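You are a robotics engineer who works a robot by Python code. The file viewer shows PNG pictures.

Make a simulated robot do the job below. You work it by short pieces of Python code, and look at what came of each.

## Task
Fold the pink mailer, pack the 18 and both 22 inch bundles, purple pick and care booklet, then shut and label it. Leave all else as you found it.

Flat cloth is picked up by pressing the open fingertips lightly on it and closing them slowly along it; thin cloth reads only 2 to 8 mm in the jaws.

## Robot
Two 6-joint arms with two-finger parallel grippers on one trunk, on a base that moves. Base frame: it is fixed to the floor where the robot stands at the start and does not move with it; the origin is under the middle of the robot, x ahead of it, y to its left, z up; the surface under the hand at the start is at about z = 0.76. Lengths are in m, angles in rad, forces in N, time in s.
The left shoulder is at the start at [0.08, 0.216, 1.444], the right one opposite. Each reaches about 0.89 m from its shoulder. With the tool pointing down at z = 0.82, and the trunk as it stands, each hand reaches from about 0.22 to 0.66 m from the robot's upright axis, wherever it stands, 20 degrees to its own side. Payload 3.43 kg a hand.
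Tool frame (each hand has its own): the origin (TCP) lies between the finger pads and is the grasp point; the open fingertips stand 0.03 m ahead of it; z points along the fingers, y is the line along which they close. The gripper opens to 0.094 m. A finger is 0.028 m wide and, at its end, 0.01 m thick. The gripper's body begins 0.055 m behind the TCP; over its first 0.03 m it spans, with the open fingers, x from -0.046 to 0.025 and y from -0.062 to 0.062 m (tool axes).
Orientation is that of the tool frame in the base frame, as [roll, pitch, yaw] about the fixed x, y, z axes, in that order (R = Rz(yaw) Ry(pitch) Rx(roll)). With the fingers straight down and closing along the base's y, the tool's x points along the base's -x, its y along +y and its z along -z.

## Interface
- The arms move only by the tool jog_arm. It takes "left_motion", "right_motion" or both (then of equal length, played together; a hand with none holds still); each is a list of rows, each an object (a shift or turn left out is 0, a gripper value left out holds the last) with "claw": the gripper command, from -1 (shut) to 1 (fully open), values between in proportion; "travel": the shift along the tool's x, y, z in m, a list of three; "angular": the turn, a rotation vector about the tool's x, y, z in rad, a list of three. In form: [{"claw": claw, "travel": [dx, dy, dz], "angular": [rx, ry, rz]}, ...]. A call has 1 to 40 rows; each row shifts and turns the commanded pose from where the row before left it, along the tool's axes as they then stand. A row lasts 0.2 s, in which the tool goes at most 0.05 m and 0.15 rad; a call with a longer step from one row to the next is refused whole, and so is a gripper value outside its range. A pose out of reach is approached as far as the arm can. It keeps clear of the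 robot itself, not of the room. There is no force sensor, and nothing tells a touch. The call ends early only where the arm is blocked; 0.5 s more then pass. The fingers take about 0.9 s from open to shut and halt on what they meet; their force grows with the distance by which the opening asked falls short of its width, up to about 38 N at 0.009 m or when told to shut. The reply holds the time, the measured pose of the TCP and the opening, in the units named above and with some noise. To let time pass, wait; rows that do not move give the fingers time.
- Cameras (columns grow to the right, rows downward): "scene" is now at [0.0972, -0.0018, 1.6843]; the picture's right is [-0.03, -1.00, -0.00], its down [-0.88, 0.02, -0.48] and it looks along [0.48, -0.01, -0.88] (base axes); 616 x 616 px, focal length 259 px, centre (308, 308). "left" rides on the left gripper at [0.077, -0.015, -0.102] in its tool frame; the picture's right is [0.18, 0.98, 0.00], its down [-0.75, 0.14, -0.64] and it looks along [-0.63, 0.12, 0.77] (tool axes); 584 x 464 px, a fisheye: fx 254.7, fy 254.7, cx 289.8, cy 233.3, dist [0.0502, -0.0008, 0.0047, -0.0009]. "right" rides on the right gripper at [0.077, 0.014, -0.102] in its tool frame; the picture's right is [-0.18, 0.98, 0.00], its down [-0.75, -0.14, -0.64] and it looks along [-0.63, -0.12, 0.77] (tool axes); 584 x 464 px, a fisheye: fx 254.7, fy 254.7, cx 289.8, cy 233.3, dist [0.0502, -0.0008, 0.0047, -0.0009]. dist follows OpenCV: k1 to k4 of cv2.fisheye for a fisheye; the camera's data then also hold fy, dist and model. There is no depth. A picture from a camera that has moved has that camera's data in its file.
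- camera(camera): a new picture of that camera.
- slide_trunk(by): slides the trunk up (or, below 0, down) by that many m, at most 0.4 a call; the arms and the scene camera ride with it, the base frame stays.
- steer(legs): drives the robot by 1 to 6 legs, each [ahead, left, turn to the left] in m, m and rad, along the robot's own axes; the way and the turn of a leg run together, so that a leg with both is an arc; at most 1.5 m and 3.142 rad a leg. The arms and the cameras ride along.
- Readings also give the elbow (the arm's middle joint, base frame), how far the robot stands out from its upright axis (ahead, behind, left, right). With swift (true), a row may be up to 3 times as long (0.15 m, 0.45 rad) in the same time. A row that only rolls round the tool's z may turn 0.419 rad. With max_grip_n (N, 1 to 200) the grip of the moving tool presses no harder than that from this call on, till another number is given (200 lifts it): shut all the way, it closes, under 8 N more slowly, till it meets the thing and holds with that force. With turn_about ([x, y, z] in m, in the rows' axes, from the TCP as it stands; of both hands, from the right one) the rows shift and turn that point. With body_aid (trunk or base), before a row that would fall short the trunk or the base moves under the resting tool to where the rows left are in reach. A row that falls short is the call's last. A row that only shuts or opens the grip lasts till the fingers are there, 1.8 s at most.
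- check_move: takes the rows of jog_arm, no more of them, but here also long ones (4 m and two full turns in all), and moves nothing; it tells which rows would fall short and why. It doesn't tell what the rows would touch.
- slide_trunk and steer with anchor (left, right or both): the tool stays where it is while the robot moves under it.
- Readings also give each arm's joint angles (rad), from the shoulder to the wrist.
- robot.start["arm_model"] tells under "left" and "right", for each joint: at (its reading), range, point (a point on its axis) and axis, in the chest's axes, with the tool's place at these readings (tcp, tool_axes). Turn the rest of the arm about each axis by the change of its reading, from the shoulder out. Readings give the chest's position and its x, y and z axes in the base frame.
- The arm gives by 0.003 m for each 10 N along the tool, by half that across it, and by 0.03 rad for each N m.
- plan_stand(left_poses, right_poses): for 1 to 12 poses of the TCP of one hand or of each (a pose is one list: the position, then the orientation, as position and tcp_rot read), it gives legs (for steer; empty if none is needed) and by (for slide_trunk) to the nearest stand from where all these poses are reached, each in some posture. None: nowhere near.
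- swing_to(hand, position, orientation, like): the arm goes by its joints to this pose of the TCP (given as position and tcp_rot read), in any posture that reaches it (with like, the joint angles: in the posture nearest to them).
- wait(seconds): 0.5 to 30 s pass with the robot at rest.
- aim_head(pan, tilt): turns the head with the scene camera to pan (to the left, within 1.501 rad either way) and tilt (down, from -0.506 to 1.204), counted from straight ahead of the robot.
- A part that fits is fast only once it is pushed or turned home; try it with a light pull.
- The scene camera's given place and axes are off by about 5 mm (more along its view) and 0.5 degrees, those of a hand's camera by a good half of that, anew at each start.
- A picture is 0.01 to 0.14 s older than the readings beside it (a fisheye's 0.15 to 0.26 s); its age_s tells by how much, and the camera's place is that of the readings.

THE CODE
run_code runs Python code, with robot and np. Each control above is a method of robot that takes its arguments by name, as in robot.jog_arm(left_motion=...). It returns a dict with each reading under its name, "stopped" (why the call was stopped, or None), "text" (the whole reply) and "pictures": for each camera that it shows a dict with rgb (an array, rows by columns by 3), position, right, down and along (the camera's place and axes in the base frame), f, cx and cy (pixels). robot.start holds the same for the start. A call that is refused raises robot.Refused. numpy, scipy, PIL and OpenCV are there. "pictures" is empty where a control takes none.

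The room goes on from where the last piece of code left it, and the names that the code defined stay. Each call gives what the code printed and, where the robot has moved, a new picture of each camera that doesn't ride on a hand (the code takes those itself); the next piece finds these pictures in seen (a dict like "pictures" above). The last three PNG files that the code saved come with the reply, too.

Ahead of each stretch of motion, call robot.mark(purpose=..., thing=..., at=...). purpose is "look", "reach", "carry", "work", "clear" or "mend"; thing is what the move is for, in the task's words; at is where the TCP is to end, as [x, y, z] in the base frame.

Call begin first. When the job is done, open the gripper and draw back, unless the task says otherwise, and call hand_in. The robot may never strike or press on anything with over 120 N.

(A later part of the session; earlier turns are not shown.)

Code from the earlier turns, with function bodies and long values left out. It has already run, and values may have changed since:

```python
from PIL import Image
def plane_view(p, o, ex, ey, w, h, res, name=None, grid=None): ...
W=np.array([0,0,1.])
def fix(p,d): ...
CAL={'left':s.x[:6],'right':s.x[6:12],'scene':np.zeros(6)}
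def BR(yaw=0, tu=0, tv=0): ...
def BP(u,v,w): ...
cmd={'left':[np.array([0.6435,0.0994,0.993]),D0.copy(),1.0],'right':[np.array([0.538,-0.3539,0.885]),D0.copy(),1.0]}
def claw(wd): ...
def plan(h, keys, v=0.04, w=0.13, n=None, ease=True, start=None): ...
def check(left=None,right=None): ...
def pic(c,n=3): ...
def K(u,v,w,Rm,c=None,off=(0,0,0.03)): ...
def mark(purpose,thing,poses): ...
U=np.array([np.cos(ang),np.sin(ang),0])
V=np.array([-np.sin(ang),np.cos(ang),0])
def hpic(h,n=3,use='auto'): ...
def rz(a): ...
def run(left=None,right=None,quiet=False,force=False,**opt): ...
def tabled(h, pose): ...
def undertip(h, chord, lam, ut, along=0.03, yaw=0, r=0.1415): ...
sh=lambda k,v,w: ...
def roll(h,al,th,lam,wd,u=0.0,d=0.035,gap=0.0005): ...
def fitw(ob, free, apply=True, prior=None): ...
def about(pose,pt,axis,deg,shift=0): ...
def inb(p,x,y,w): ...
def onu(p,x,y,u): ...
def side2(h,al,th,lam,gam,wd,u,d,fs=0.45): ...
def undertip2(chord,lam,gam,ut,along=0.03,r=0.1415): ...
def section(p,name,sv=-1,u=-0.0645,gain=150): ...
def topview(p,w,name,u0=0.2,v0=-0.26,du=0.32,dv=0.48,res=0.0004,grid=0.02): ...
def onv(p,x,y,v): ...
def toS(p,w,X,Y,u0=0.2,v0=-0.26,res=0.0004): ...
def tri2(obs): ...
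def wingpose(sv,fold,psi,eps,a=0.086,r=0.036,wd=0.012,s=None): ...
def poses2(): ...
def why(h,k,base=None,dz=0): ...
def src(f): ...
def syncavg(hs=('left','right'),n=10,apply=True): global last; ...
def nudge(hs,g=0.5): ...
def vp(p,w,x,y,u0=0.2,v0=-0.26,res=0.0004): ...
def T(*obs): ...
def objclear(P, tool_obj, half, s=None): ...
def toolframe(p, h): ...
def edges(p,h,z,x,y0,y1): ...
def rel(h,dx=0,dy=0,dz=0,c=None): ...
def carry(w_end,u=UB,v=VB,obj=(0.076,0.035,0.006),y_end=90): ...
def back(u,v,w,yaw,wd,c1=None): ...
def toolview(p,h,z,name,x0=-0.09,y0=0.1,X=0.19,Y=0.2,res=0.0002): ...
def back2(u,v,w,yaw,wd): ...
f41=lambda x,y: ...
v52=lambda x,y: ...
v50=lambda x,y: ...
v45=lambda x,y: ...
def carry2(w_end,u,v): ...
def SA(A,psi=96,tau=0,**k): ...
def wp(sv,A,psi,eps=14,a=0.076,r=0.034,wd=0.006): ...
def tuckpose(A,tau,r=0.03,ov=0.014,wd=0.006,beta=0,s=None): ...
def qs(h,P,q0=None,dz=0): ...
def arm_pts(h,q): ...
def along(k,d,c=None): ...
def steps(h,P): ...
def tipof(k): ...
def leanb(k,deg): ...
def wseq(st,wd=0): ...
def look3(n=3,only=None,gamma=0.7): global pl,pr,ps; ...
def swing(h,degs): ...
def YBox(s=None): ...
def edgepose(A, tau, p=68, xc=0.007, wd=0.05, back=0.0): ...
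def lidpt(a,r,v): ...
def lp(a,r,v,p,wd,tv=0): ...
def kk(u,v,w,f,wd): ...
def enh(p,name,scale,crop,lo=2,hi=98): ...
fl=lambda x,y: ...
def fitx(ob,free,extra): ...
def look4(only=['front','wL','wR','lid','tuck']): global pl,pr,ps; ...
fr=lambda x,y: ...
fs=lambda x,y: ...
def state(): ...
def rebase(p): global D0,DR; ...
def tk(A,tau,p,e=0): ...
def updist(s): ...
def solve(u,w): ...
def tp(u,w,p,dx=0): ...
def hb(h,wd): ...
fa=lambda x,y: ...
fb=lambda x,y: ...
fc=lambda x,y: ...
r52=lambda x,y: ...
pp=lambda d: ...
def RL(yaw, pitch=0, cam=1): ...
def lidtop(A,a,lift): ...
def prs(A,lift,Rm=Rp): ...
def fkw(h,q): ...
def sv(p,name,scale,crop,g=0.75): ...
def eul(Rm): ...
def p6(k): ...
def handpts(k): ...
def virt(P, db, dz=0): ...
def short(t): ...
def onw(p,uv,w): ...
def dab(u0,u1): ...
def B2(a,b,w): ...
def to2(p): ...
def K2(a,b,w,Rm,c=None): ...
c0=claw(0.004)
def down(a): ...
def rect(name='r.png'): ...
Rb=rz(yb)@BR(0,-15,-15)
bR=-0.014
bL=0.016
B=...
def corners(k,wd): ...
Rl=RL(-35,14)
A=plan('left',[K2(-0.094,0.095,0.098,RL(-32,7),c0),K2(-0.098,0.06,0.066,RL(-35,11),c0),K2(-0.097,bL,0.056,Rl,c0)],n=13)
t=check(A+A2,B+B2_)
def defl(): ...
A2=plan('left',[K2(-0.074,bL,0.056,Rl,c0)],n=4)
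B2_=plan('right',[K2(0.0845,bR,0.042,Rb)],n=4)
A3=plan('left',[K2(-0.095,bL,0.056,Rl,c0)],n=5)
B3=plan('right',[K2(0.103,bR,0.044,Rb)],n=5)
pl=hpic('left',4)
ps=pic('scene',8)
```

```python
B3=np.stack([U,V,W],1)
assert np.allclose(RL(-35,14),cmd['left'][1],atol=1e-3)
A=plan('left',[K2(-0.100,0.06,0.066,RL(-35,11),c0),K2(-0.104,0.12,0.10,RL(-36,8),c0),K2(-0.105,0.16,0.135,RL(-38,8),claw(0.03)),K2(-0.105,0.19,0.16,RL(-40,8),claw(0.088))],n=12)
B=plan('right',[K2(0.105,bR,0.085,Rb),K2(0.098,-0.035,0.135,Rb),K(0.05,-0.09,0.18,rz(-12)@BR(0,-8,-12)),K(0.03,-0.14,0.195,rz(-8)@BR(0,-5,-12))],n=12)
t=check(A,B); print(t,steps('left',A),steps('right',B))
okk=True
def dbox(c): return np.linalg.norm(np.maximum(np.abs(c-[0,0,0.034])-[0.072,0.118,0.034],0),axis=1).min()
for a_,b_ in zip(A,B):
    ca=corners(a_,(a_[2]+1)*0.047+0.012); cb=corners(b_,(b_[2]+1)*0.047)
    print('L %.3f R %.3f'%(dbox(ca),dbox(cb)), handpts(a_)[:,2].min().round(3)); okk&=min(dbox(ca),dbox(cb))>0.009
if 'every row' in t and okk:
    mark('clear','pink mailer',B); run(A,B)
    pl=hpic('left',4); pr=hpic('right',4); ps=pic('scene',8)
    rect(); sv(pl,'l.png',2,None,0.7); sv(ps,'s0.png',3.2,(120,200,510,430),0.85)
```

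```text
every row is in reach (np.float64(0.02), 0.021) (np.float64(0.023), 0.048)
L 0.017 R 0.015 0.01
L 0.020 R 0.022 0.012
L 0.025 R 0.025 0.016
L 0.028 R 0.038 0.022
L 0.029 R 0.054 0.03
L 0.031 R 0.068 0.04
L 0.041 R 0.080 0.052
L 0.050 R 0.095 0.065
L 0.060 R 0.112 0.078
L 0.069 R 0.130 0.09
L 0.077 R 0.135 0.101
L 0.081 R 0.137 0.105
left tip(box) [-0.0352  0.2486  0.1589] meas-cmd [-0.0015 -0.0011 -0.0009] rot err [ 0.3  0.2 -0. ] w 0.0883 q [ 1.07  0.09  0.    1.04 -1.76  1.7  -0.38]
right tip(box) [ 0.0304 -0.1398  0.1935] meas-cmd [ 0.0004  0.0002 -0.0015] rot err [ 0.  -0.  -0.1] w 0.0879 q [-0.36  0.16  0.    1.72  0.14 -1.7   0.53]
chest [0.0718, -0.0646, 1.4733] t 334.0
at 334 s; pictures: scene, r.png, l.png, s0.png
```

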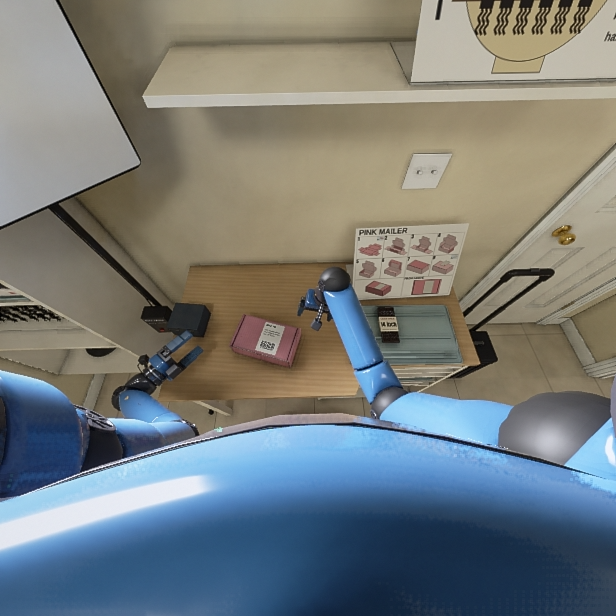

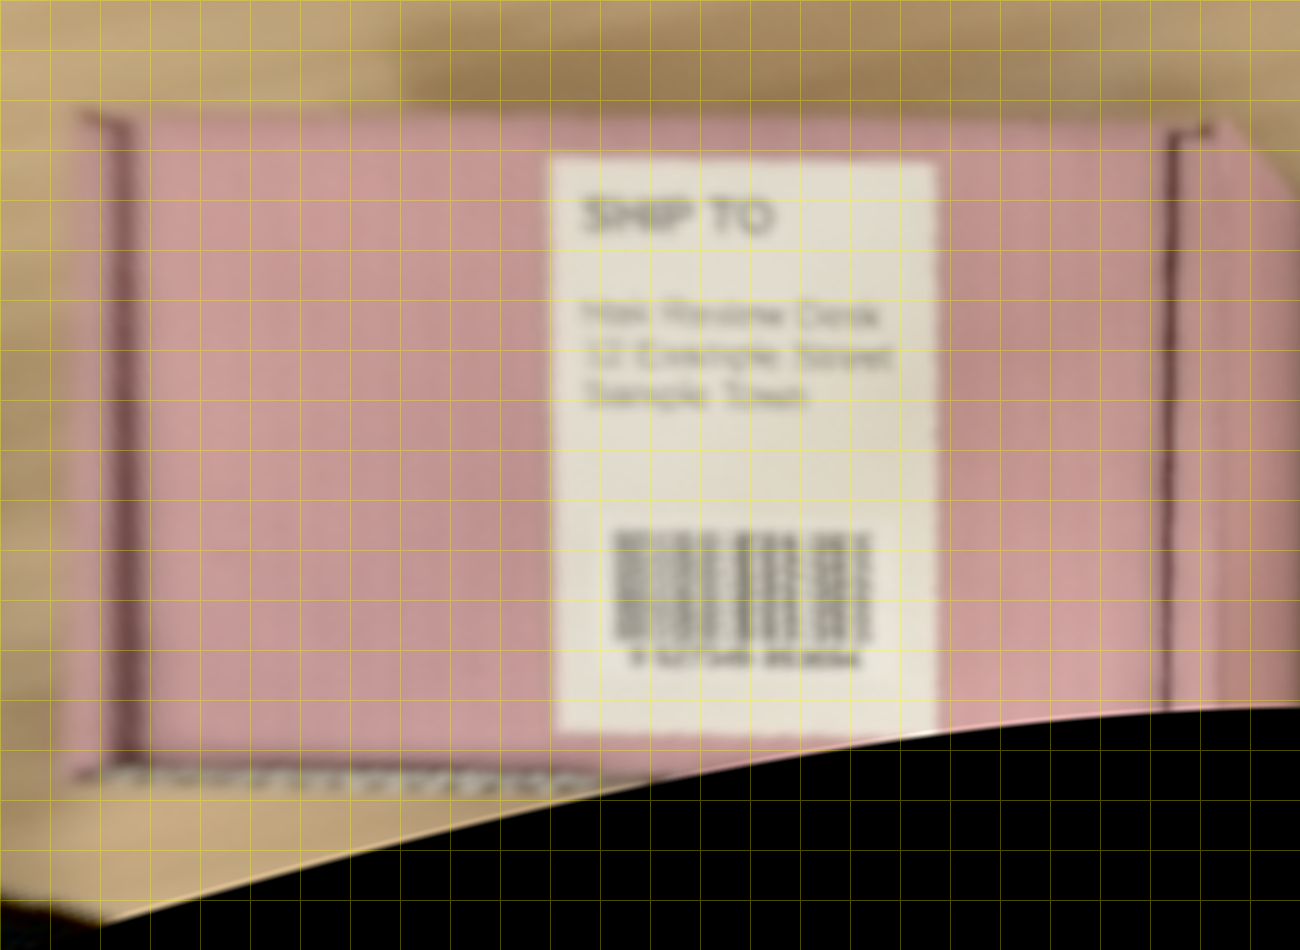

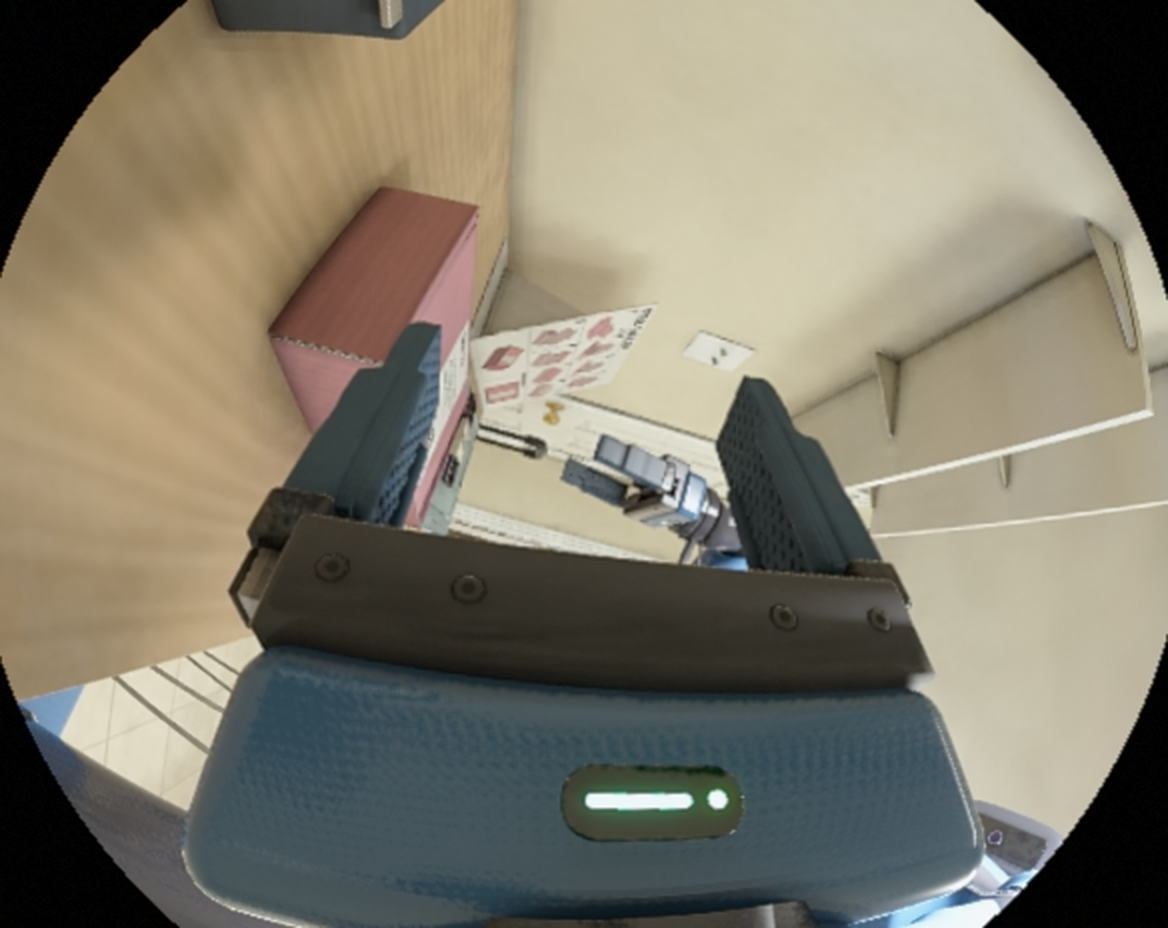

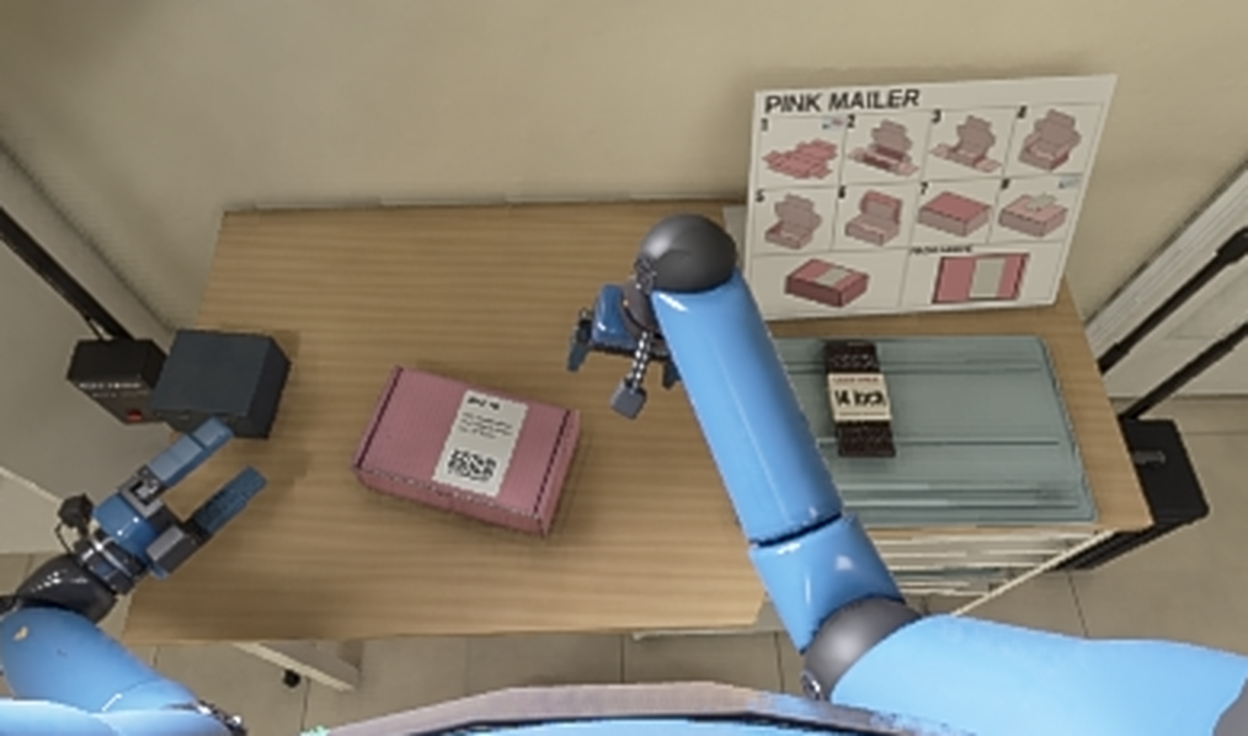

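```python
p0=robot.start['pictures']['scene']
try: p0=fix(p0,CAL['scene'])
except Exception as e: print(e)
ps=pic('scene',8)
a=plane_view(p0,BP(0.42,0.62,0.07),-V,-U,1.5,0.7,0.0012,None,0.05); b=plane_view(ps,BP(0.42,0.62,0.07),-V,-U,1.5,0.7,0.0012,None,0.05)
Image.fromarray(np.vstack([a,b])).save('s0.png')
a=plane_view(p0,BP(0.2,0.44,0.07),-V,-U,0.2,0.2,0.0004,None,0.01); b=plane_view(ps,BP(0.2,0.44,0.07),-V,-U,0.2,0.2,0.0004,None,0.01)
Image.fromarray((255*(np.hstack([a,b])/255.)**0.6).astype(np.uint8)).save('l2.png')
pr=hpic('right',5); sv(pr,'r.png',4,(290,0,584,200),0.75)
```

```text
at 334 s; pictures: s0.png, l2.png, r.png
```

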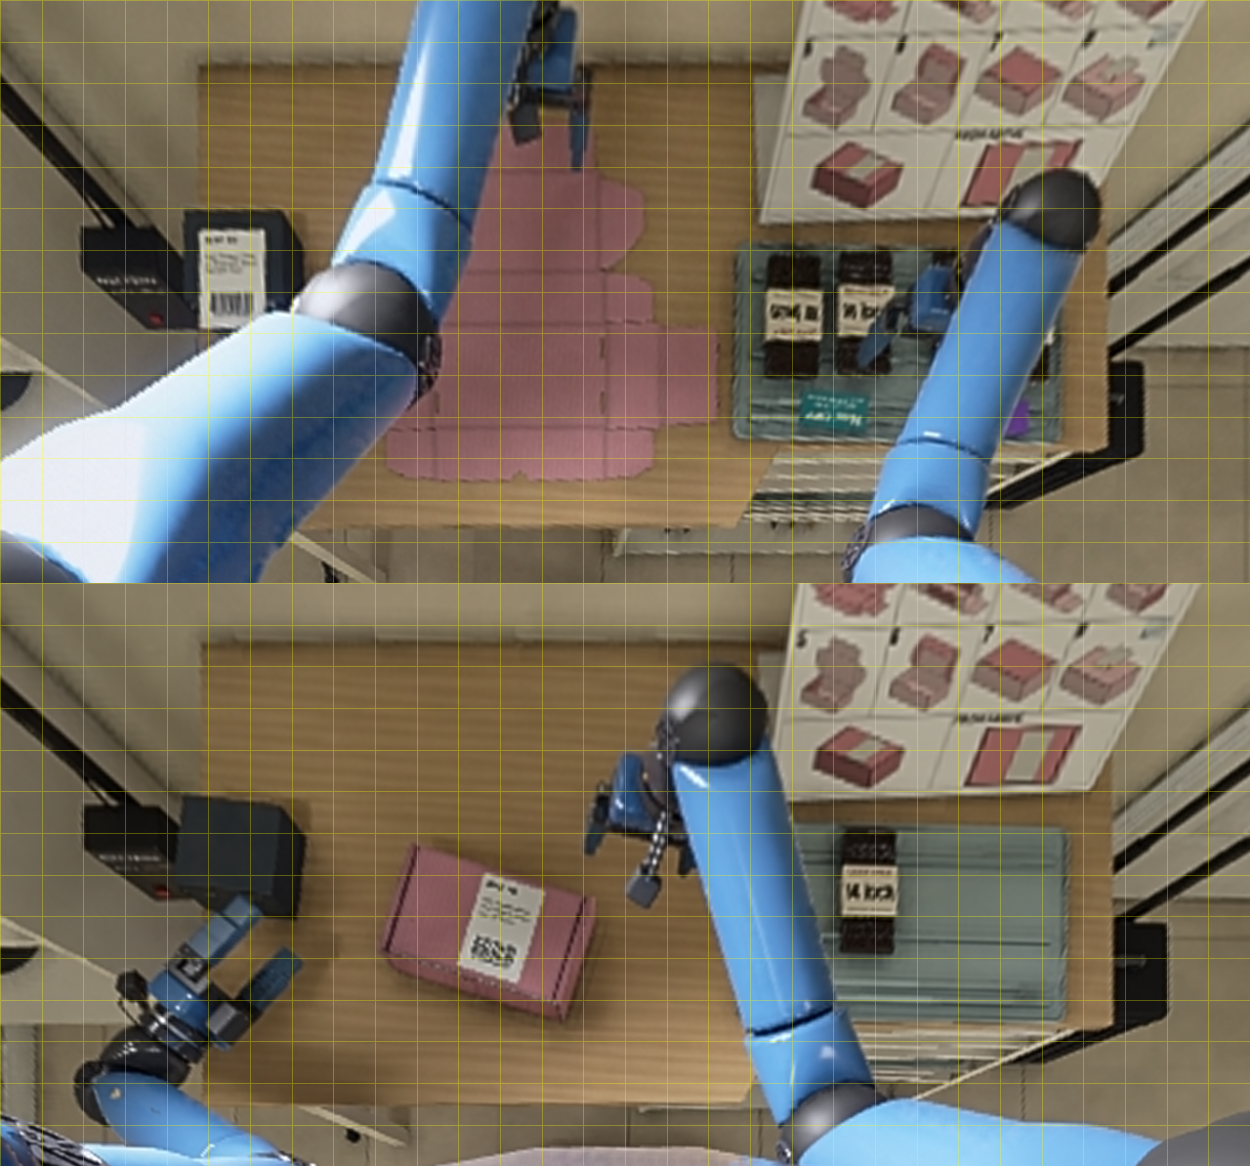

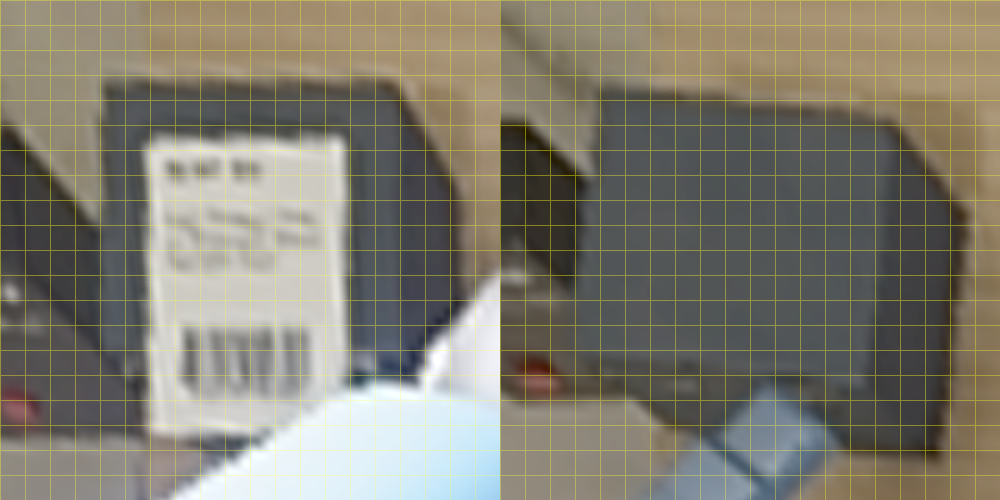

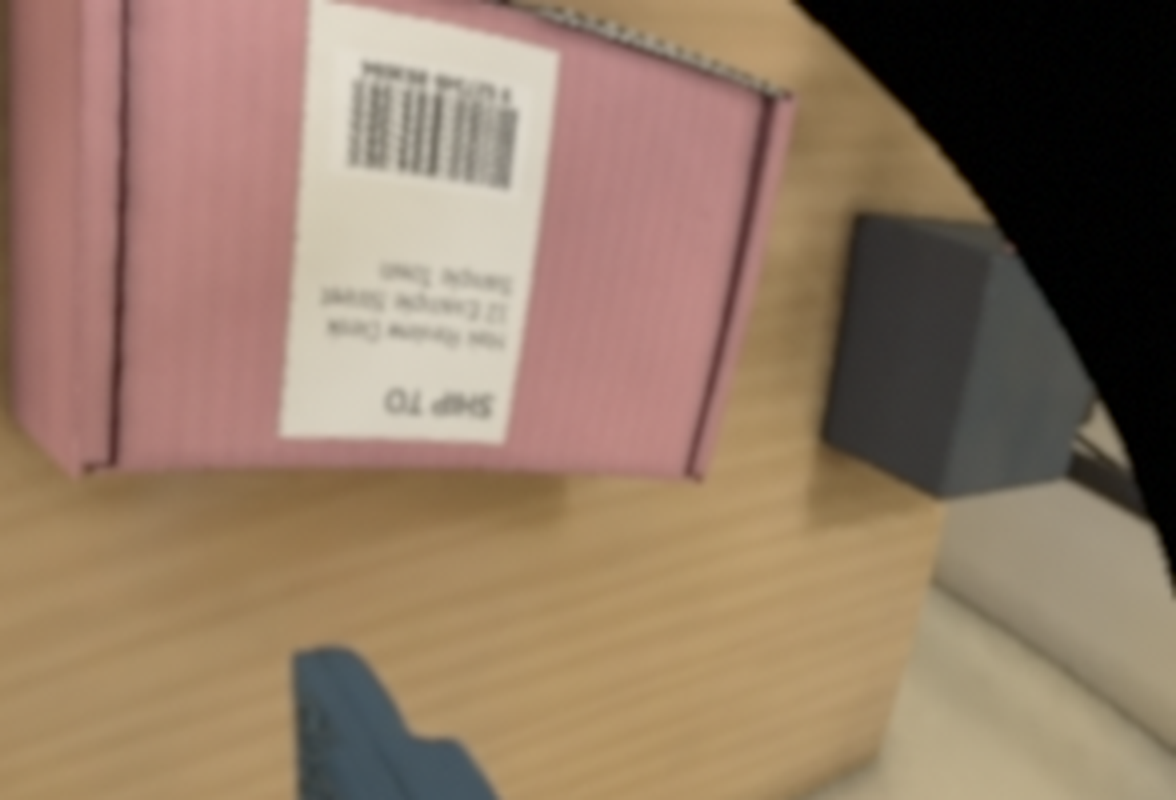

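Request:
hand_in()

```text
Handed in.
```

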